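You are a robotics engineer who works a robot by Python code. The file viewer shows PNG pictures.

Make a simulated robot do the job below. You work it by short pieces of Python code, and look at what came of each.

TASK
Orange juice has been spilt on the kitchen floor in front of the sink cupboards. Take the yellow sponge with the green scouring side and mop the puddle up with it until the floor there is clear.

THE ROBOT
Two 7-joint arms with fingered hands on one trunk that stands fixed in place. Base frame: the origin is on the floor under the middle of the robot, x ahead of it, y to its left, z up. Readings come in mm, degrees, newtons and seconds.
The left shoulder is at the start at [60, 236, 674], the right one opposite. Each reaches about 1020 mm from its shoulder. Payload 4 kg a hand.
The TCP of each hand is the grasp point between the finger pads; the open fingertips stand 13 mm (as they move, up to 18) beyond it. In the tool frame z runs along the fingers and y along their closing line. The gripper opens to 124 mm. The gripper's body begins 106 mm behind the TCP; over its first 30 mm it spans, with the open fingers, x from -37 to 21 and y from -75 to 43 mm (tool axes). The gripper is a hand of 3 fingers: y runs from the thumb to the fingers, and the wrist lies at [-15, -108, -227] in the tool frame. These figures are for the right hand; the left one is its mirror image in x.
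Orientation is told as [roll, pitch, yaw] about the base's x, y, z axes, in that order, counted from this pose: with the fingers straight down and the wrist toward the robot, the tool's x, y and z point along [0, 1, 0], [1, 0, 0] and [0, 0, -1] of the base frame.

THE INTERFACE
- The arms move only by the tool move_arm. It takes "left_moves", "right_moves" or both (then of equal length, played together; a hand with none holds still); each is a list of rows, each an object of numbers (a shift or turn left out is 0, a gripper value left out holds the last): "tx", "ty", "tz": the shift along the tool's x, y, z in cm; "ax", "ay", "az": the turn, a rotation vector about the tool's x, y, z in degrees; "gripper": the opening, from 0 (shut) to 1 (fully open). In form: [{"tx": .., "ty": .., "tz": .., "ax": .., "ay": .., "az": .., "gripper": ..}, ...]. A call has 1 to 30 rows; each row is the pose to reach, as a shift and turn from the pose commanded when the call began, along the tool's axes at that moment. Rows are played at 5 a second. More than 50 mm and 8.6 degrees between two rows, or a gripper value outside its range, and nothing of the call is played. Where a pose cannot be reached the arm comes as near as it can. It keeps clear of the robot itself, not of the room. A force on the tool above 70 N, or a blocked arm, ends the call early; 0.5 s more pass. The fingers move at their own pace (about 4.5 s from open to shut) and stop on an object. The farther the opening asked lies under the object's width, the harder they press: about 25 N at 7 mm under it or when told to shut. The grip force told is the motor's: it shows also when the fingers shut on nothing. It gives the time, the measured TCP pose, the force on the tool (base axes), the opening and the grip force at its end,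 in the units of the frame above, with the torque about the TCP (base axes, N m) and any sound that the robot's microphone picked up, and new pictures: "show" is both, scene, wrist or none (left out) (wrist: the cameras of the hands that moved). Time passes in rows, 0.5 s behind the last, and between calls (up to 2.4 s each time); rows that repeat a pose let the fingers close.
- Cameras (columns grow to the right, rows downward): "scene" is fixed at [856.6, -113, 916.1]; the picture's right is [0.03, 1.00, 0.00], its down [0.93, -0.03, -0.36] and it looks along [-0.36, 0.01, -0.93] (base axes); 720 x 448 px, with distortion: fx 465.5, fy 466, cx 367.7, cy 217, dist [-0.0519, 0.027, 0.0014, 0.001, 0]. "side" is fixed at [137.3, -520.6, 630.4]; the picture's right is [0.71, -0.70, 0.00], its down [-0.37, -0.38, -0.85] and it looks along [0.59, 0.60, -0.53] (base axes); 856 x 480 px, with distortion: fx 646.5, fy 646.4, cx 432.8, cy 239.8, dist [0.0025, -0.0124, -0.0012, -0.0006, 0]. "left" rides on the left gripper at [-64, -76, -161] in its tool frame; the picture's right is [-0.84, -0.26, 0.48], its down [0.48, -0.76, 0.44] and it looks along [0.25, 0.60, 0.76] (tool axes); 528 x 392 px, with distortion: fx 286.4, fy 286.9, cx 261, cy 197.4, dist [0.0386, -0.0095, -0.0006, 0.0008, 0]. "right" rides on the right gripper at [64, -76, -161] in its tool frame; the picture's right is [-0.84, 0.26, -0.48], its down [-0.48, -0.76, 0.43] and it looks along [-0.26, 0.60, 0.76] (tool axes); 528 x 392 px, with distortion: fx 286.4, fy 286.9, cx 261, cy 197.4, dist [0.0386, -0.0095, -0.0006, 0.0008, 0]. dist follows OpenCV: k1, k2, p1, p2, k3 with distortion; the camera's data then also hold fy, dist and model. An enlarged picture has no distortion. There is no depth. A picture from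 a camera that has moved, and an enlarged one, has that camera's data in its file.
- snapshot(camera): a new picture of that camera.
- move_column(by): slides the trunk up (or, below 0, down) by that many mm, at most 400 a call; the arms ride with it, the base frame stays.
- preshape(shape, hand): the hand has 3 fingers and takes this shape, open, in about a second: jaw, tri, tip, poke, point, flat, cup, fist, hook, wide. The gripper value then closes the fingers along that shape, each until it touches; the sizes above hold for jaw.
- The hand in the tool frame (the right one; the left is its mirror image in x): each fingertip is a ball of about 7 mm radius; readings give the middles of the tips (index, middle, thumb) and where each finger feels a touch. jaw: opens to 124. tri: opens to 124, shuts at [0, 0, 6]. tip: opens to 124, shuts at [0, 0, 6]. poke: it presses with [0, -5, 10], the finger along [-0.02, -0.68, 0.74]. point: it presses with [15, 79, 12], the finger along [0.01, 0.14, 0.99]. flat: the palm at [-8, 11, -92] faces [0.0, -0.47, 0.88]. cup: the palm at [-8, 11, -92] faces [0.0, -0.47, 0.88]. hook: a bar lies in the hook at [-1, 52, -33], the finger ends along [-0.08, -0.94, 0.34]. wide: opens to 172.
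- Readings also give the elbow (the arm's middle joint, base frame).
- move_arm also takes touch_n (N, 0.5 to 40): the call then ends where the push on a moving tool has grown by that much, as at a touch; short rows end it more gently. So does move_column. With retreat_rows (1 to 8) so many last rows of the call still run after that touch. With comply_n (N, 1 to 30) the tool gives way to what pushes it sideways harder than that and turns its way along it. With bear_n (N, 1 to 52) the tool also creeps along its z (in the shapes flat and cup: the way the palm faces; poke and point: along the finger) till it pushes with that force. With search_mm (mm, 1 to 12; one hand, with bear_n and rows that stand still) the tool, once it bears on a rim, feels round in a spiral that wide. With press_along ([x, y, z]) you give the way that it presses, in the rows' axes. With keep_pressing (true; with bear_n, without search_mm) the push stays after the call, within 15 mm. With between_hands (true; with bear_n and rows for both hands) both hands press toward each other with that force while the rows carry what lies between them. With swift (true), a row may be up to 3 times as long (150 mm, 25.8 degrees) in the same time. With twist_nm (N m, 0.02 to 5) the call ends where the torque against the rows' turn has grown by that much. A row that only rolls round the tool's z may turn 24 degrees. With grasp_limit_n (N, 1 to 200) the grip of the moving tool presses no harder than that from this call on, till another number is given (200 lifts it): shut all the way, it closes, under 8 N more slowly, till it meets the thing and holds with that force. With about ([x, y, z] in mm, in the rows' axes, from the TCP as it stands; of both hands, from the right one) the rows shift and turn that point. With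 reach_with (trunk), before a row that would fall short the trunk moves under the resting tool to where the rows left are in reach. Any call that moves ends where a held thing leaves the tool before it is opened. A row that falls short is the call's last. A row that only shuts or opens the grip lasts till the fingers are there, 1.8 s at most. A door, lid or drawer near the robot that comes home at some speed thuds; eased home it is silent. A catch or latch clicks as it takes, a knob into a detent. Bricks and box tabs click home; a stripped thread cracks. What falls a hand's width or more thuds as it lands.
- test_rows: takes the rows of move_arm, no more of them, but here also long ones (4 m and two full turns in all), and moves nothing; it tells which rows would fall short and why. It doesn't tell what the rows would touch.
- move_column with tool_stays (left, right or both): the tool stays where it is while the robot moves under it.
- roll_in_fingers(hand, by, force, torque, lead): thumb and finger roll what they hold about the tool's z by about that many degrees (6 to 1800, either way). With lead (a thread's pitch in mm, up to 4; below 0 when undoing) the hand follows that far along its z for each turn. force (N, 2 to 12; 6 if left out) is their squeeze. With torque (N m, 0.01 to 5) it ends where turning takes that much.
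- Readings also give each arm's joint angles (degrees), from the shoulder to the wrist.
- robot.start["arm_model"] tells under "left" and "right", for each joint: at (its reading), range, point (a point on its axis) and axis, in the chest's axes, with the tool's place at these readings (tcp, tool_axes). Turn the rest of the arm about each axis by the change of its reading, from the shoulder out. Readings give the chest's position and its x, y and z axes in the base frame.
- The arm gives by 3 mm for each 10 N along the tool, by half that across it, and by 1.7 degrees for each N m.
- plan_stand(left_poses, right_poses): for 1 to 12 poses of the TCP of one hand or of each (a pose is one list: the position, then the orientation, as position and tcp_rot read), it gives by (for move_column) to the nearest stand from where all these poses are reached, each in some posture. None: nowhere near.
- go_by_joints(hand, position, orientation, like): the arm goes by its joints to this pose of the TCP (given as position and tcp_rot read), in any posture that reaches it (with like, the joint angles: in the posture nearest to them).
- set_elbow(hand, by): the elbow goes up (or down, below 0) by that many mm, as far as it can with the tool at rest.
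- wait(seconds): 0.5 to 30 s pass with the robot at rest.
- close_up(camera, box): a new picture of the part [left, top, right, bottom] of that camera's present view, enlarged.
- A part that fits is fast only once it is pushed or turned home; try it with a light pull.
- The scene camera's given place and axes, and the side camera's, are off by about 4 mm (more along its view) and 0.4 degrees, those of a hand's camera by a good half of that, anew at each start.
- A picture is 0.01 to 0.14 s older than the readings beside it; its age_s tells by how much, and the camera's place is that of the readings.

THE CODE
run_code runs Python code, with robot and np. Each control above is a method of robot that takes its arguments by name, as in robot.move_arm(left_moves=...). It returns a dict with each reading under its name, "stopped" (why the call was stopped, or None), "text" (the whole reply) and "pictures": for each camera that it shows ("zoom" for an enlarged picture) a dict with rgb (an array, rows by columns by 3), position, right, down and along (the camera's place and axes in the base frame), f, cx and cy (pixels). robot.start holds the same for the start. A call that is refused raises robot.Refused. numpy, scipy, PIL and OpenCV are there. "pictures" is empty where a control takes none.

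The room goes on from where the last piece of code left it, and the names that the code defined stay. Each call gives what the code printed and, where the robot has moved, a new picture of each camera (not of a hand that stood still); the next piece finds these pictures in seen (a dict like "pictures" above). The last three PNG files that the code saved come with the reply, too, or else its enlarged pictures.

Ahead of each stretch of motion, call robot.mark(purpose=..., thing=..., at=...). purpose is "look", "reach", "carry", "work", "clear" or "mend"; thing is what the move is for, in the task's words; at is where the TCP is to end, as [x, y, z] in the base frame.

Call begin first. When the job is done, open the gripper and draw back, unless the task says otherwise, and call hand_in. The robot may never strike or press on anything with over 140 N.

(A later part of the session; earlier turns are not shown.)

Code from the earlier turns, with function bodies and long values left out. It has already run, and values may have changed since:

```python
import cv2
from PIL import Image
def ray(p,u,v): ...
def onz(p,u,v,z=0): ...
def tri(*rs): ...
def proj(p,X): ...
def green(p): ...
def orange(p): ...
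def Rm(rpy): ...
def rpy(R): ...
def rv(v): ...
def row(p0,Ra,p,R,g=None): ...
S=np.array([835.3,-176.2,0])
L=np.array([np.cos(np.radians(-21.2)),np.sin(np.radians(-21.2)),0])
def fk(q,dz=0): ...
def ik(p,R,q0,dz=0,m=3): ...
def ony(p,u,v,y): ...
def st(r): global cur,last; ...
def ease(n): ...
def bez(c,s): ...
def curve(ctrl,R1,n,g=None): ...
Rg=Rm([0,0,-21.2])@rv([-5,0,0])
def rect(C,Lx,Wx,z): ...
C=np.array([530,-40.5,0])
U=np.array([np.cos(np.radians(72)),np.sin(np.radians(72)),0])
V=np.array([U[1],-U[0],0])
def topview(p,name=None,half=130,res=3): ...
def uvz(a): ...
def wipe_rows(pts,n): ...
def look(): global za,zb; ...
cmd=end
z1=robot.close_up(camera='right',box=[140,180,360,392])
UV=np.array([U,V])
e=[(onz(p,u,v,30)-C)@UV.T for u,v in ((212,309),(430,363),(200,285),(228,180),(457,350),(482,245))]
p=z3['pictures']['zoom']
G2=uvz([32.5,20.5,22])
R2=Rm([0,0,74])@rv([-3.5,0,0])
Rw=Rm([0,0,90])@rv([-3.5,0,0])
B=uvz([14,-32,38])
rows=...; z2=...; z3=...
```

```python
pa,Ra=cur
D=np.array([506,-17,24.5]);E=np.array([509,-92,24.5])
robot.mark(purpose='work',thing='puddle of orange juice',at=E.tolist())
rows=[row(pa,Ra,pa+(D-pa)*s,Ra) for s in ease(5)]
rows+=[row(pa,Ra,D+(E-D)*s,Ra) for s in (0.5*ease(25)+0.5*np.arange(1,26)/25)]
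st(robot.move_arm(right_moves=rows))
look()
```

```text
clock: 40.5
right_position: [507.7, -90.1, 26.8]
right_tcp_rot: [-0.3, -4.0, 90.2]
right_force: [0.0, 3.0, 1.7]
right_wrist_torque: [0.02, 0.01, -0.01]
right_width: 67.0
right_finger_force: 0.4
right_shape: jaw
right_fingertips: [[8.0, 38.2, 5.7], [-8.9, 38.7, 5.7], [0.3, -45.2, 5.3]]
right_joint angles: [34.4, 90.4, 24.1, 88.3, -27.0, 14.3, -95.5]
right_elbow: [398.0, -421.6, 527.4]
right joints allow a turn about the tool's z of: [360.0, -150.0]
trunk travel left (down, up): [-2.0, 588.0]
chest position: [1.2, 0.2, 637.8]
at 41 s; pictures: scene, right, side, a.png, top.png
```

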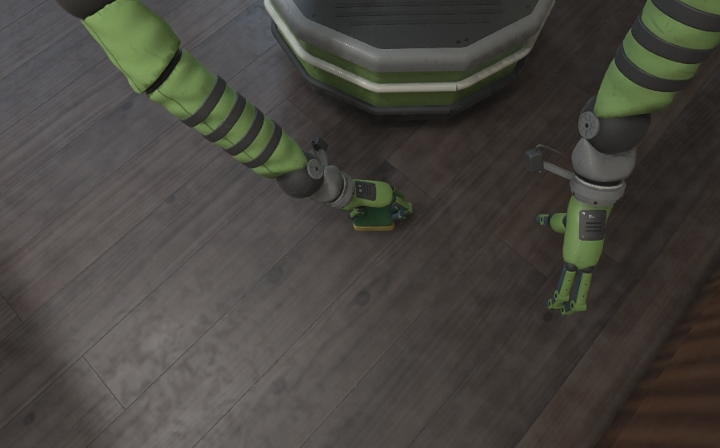

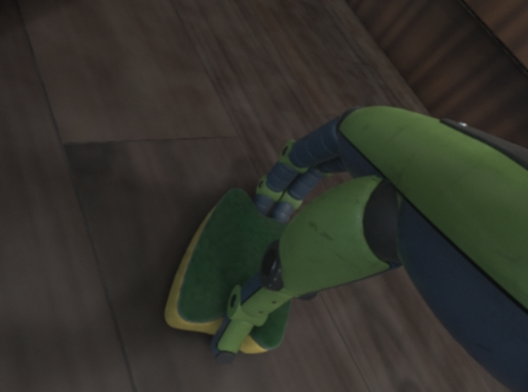

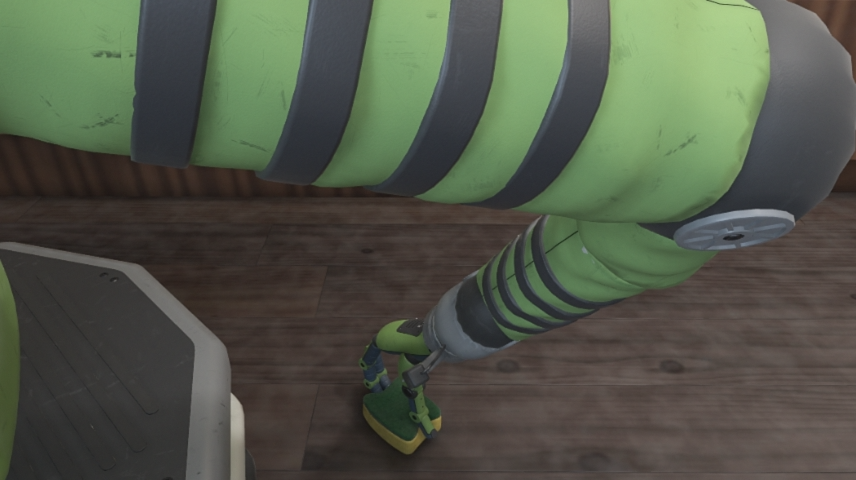

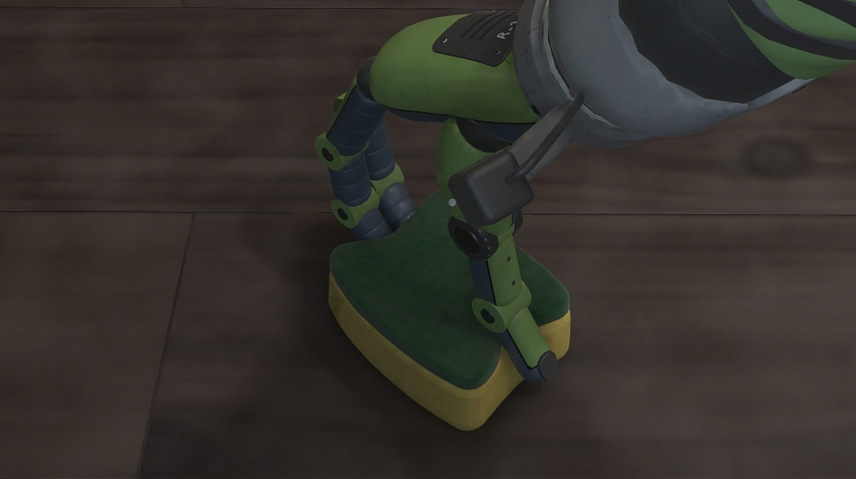

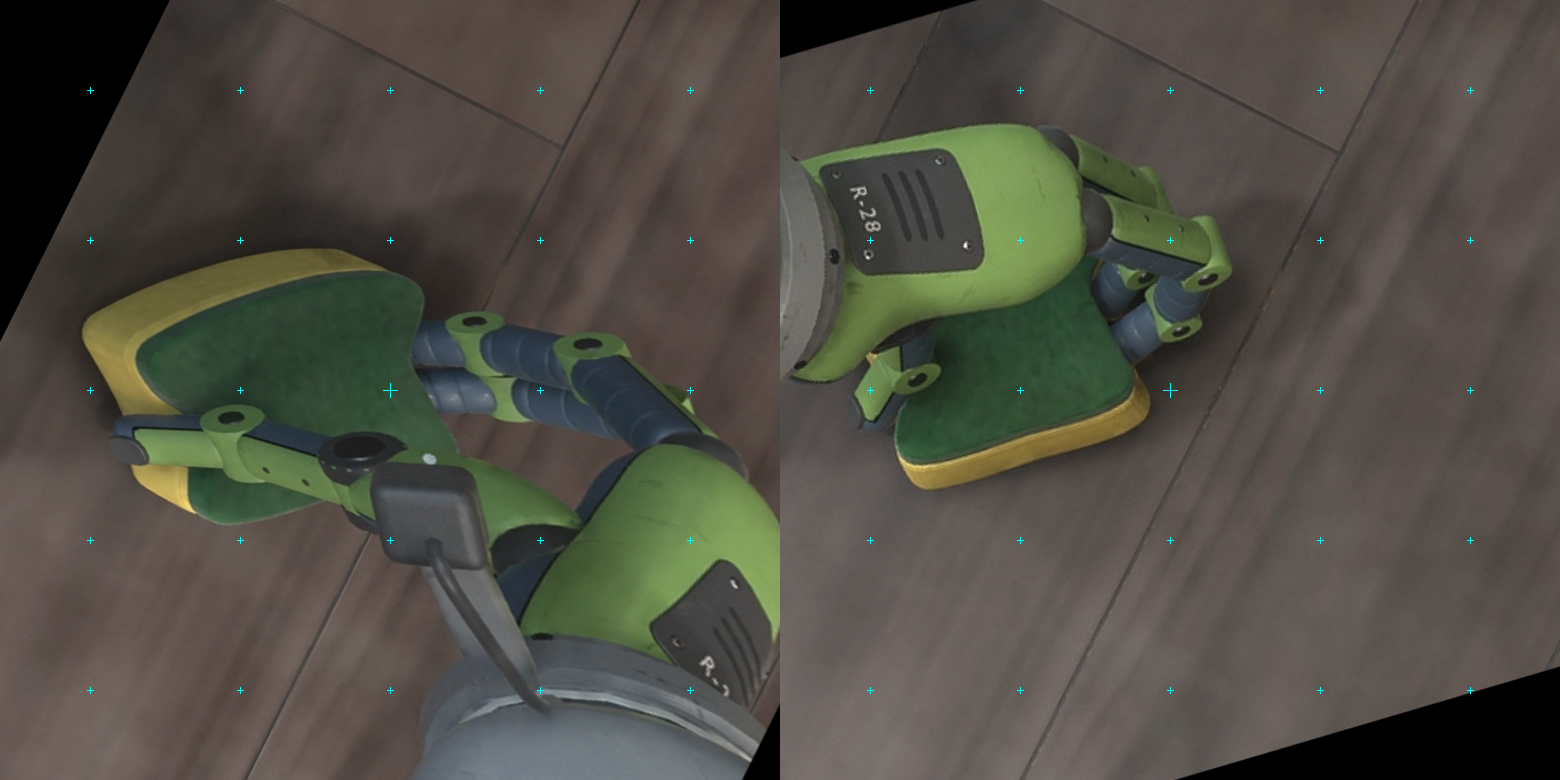

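```python
pa,Ra=cur
B=np.array([590,-112,75.])
robot.mark(purpose='carry',thing='sponge',at=B.tolist())
st(robot.move_arm(right_moves=curve([pa+[0,0,35],B+[-45,12,-5],B],Rm([0,0,62])@rv([-4,0,0]),10)))
za=robot.close_up(camera='side',box=[310,345,480,470]);zb=robot.close_up(camera='scene',box=[335,175,465,275])
Image.fromarray(np.clip(za['pictures']['zoom']['rgb']*2.,0,255).astype(np.uint8)).save('a.png')
Image.fromarray(np.clip(zb['pictures']['zoom']['rgb']*2.,0,255).astype(np.uint8)).save('b.png')
```

```text
clock: 43.0
right_position: [590.7, -115.0, 72.8]
right_tcp_rot: [0.0, -3.9, 62.4]
right_force: [-0.3, -1.4, 0.1]
right_wrist_torque: [-0.02, -0.03, -0.02]
right_width: 66.1
right_finger_force: 0.5
right_shape: jaw
right_fingertips: [[8.2, 38.0, 6.6], [-9.0, 36.5, 4.6], [0.3, -45.2, 5.3]]
right_joint angles: [32.4, 83.7, 23.7, 90.5, -16.3, -0.9, -80.6]
right_elbow: [405.0, -428.6, 576.4]
right joints allow a turn about the tool's z of: [360.0, -160.0]
trunk travel left (down, up): [-2.0, 588.0]
chest position: [1.3, 0.1, 637.8]
at 43 s; pictures: scene, right, side, a.png, b.png
```

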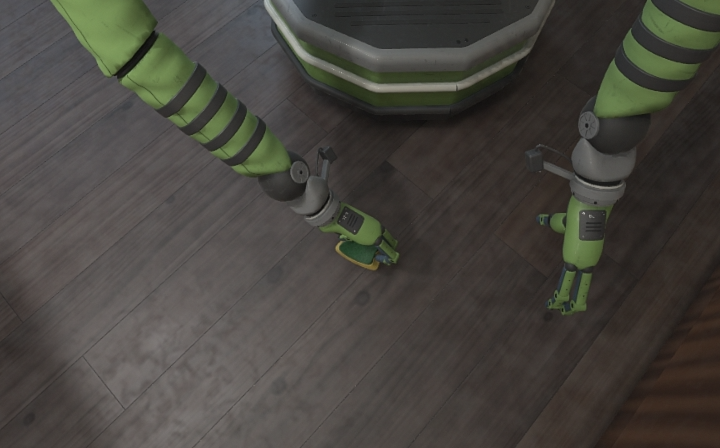

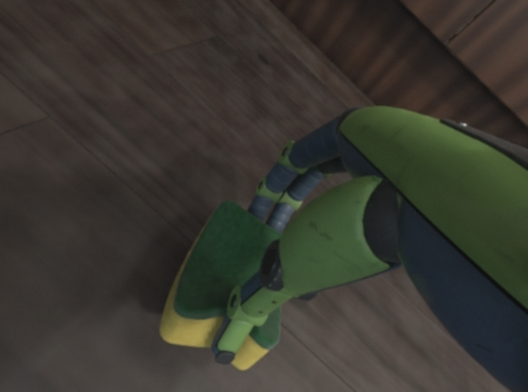

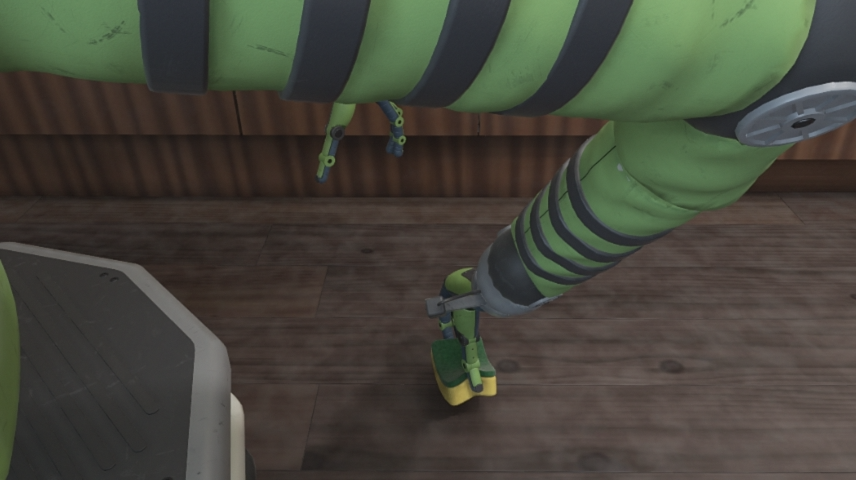

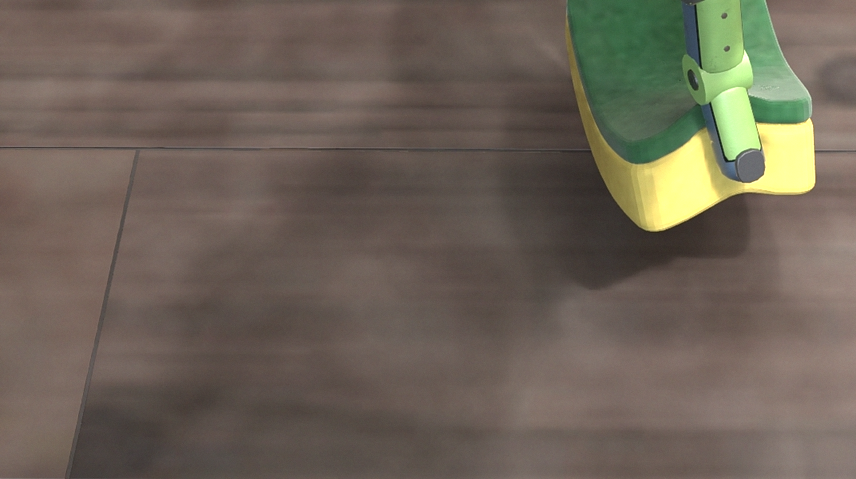

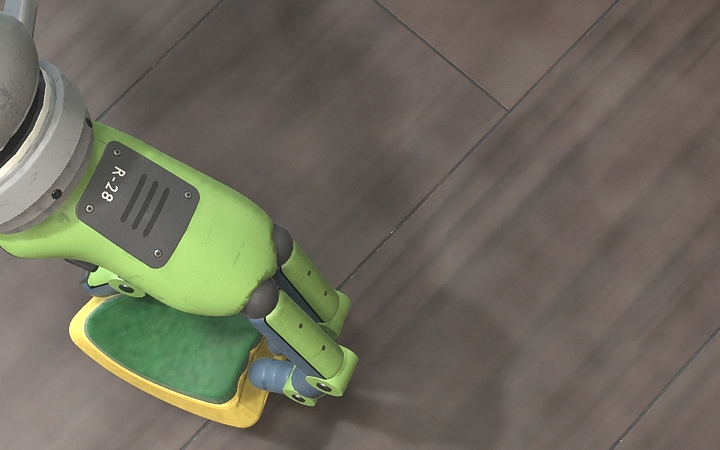

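```python
zc=robot.close_up(camera='side',box=[335,345,455,450]);zd=robot.close_up(camera='right',box=[0,110,260,392])
ims=[topview(z['pictures']['zoom'],half=110) for z in (zc,zd)]
def orang(im):
    f=cv2.GaussianBlur(im.astype(np.float32),(0,0),1.5);o=(f[...,0]-f[...,2])/(f.sum(2)+10)
    return cv2.cvtColor(np.clip(o*1200,0,255).astype(np.uint8),cv2.COLOR_GRAY2RGB)
Image.fromarray(np.vstack([np.hstack(ims),np.hstack([orang(i) for i in ims])])).save('top.png')
```

```text
at 43 s; pictures: top.png
```

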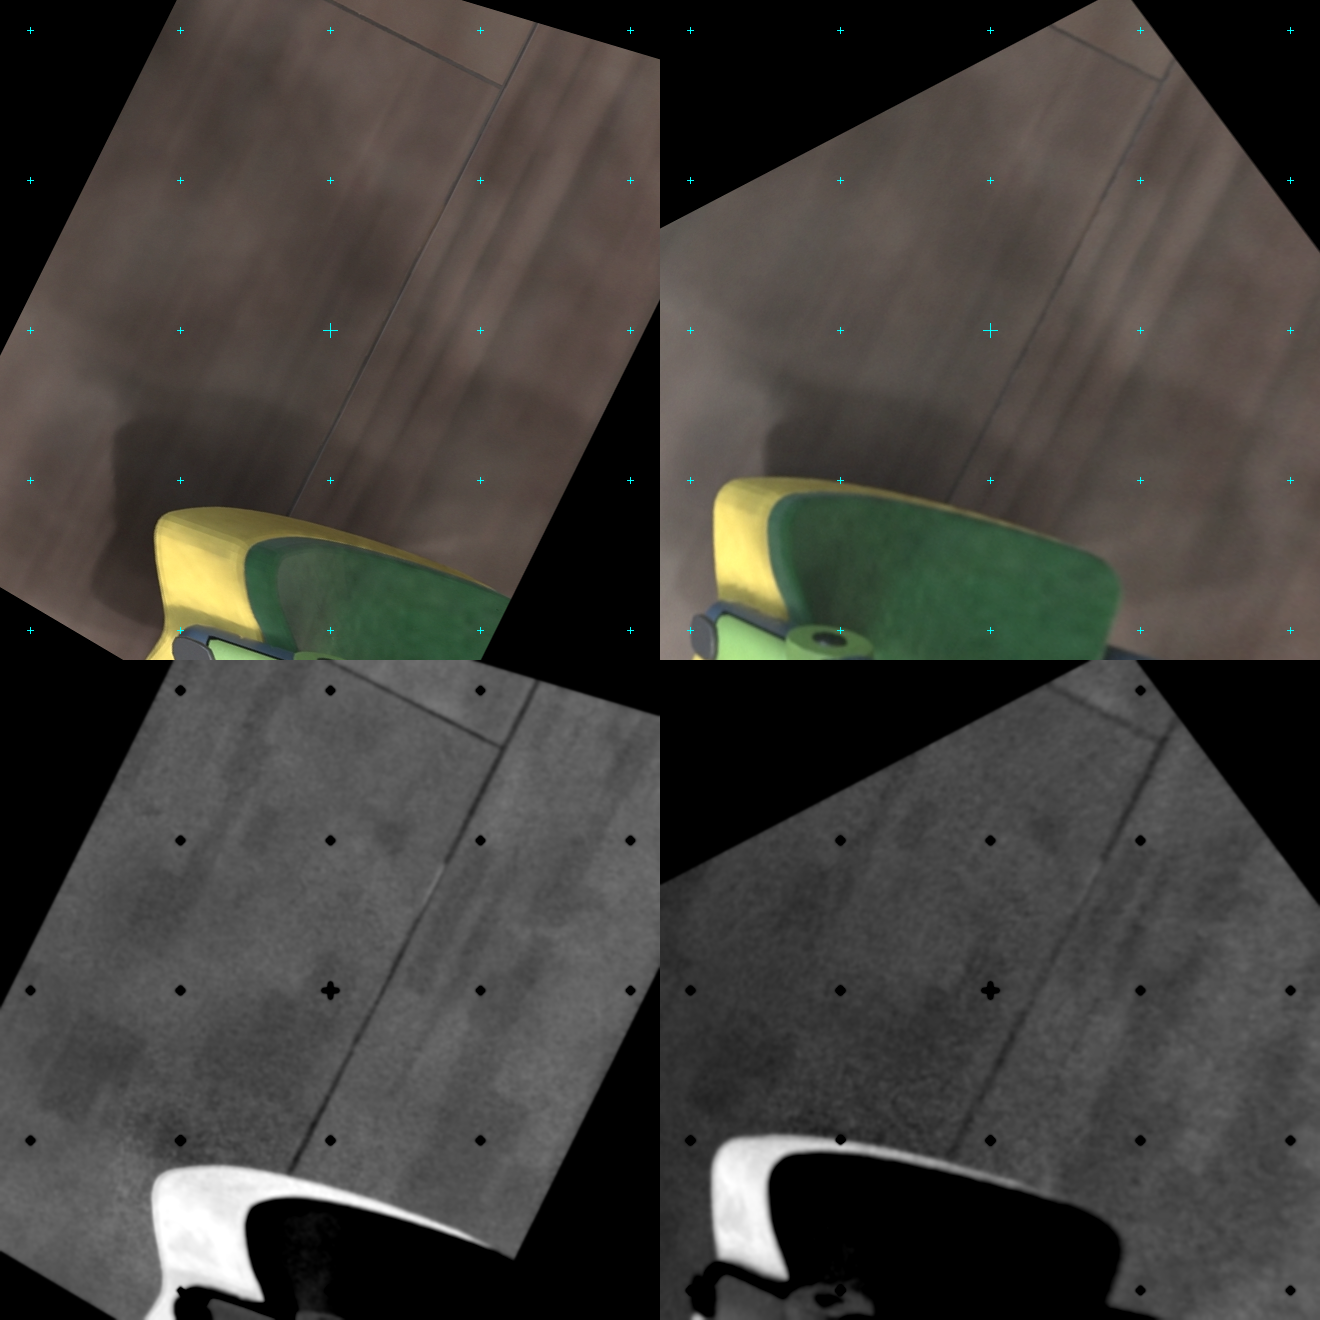

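```python
pa,Ra=cur
T=S-2*L+[0,0,28]
robot.mark(purpose='carry',thing='sponge',at=T.round().tolist())
rows=curve([pa+[90,-25,15],T+[-10,3,70],T],Rg,22)
t=robot.test_rows(right_moves=rows);print(t['text'])
if 'every row is in reach' in t['text']:
    st(robot.move_arm(right_moves=rows))
    za=robot.close_up(camera='side',box=[520,250,700,370])
```

```text
every row is in reach
right fingertips at the last pose, as now bent (base frame): [[872.0, -182.0, 25.0], [865.0, -197.0, 26.0], [793.0, -159.0, 19.0]]
clock: 47.7
right_position: [834.9, -175.5, 29.1]
right_tcp_rot: [0.0, -4.6, -21.4]
right_force: [-1.3, 0.5, 3.5]
right_wrist_torque: [0.01, 0.11, 0.02]
right_width: 67.1
right_finger_force: 0.3
right_shape: jaw
right_fingertips: [[8.4, 37.4, 5.0], [-9.0, 36.5, 4.6], [-0.9, -45.1, 5.3]]
right_joint angles: [5.1, 107.3, 3.3, 29.1, 80.1, -27.1, -84.6]
right_elbow: [426.9, -210.5, 481.5]
right joints allow a turn about the tool's z of: [10.0, -20.0]
trunk travel left (down, up): [-2.0, 588.0]
chest position: [1.3, 0.5, 637.5]
at 48 s; pictures: scene, right, side, 087_zoom.png
```

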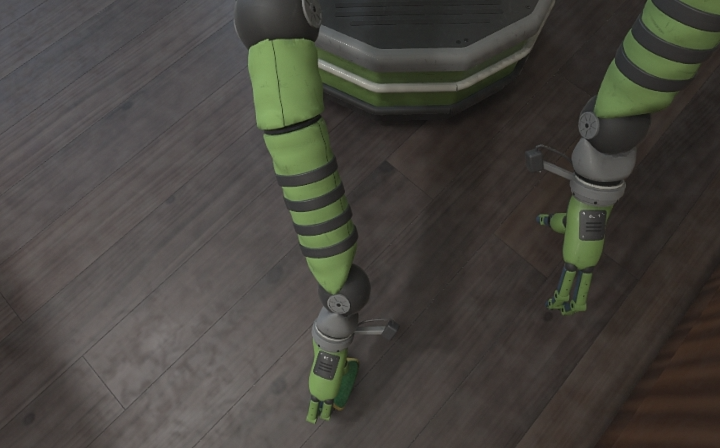

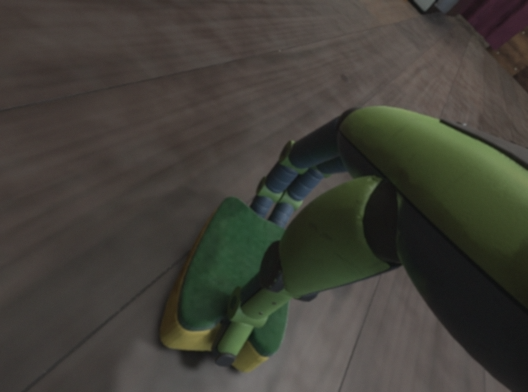

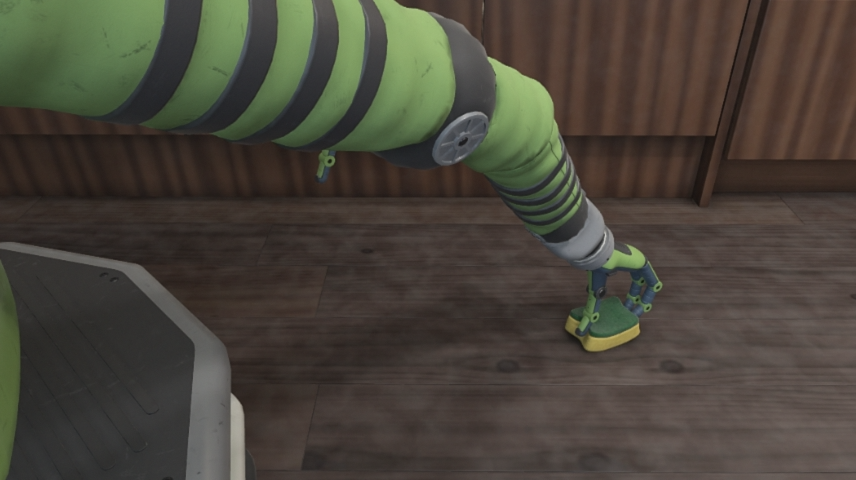

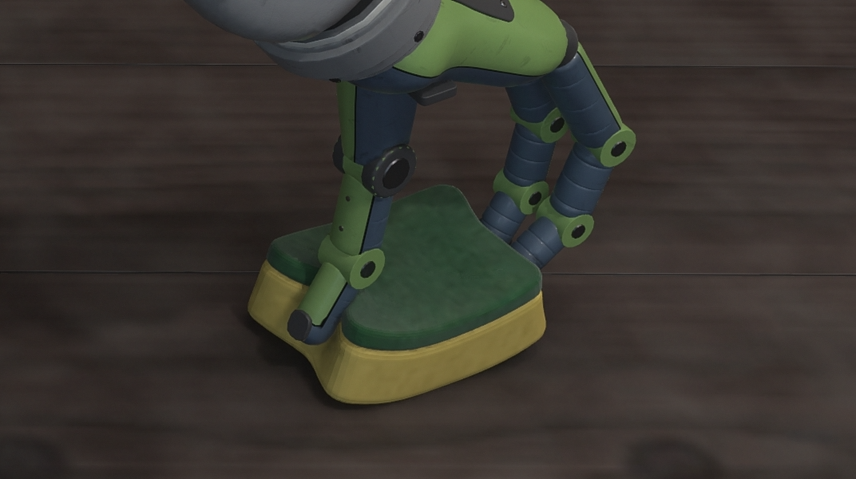

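```python
B=np.array([740,-260,210.])
robot.mark(purpose='clear',thing='sponge',at=B.tolist())
st(robot.move_arm(right_moves=[{'gripper':1.0}]))
if last['right_width']>108:
    pa,Ra=cur
    st(robot.move_arm(right_moves=curve([pa+[0,0,90],pa+[-15,-10,150],B],Rm([0,0,-12]),13)))
za=robot.close_up(camera='side',box=[310,270,690,480]);zb=robot.close_up(camera='scene',box=[335,175,465,275]);zc=robot.close_up(camera='scene',box=[280,335,390,430])
p=zc['pictures']['zoom'];print(cv2.minAreaRect(np.array([onz(p,u,v,30)[:2] for u,v in green(p)],np.float32)))
```

```text
clock: 48.9
right_position: [833.2, -175.8, 27.6]
right_tcp_rot: [-0.1, -4.9, -21.3]
right_force: [-0.7, 0.1, -0.9]
right_mean force: [-0.67, 0.25, 0.89]
right_wrist_torque: [0.03, 0.04, 0.0]
right_width: 117.7
right_finger_force: 0.0
right_shape: jaw
right_fingertips: [[7.8, 69.3, 4.3], [-9.2, 69.8, 5.3], [1.0, -67.9, 3.0]]
right_joint angles: [5.1, 107.6, 3.2, 28.8, 79.9, -27.1, -84.3]
right_elbow: [426.5, -207.2, 479.8]
right joints allow a turn about the tool's z of: [10.0, -20.0]
trunk travel left (down, up): [-2.0, 588.0]
chest position: [1.5, 0.4, 637.5]
clock: 52.3
right_position: [738.4, -260.4, 209.4]
right_tcp_rot: [0.0, -0.2, -12.2]
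right_force: [-0.1, -0.1, -0.9]
right_wrist_torque: [0.01, 0.01, 0.03]
right_width: 117.7
right_finger_force: 0.0
right_shape: jaw
right_fingertips: [[7.8, 69.3, 4.3], [-9.2, 69.8, 5.3], [1.0, -67.9, 3.0]]
right_joint angles: [10.4, 64.9, 2.8, 89.1, 49.1, -25.3, -58.5]
right_elbow: [430.2, -343.6, 742.4]
right joints allow a turn about the tool's z of: [120.0, -120.0]
trunk travel left (down, up): [-2.0, 588.0]
chest position: [1.4, 0.2, 637.9]
((833.280029296875, -171.51705932617188), (63.99858856201172, 93.84869384765625), 68.14288330078125)
at 54 s; pictures: scene, right, side, 091_zoom.png, 092_zoom.png, 093_zoom.png
```

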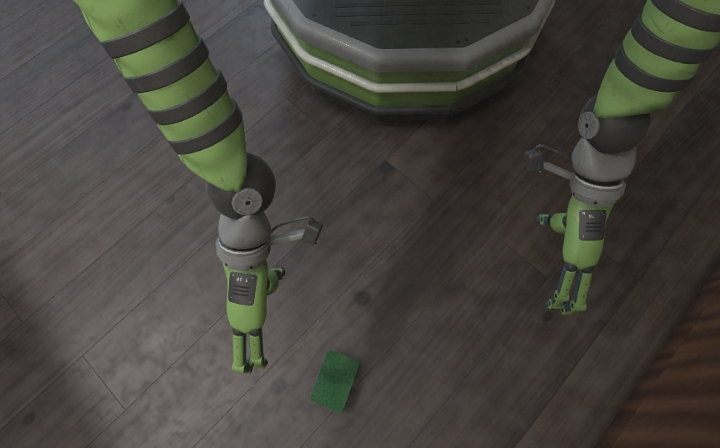

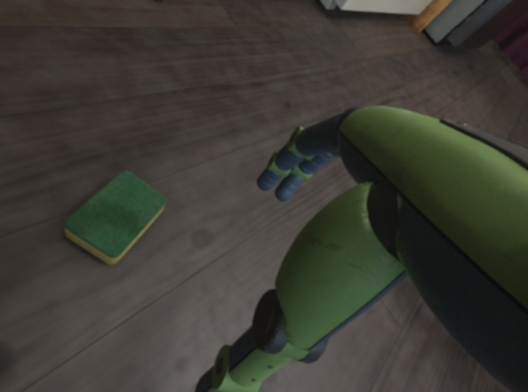

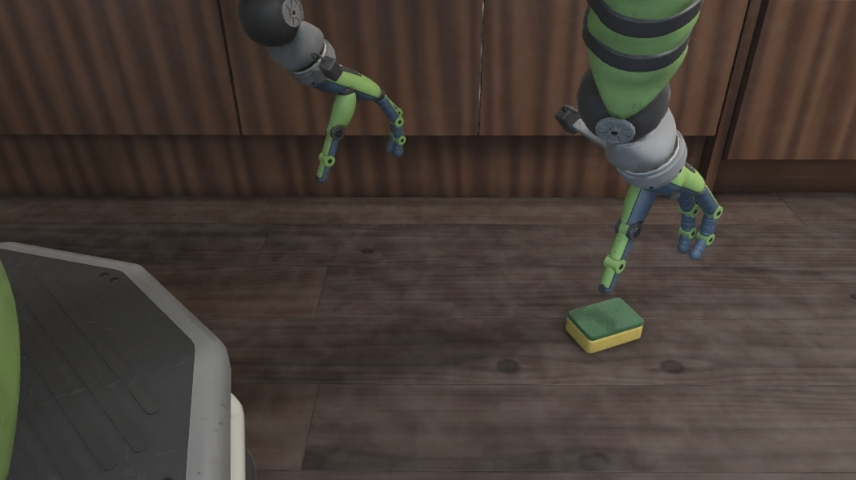

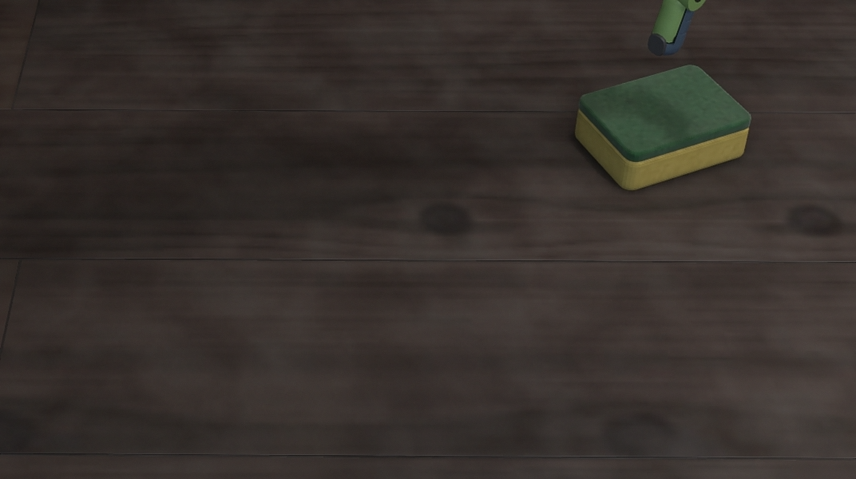

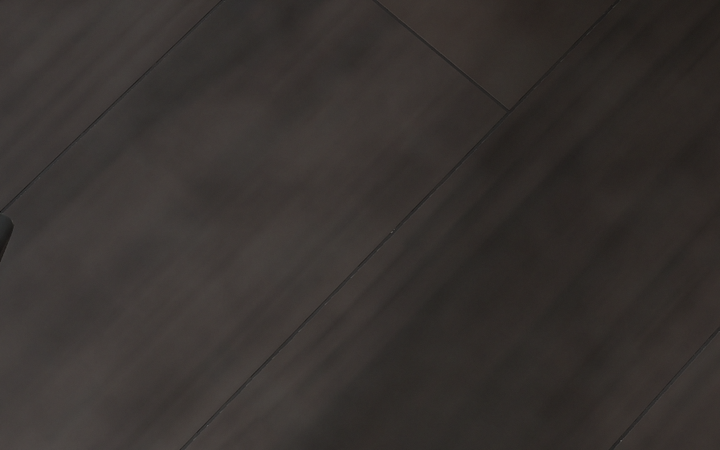

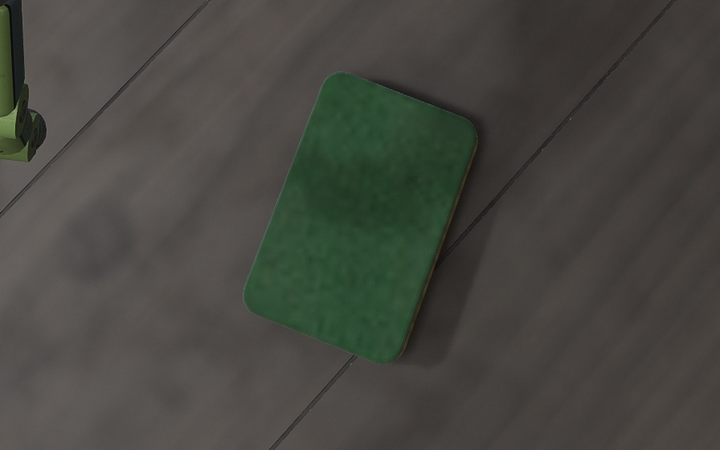

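Request:
hand_in()

```text
Handed in.
```

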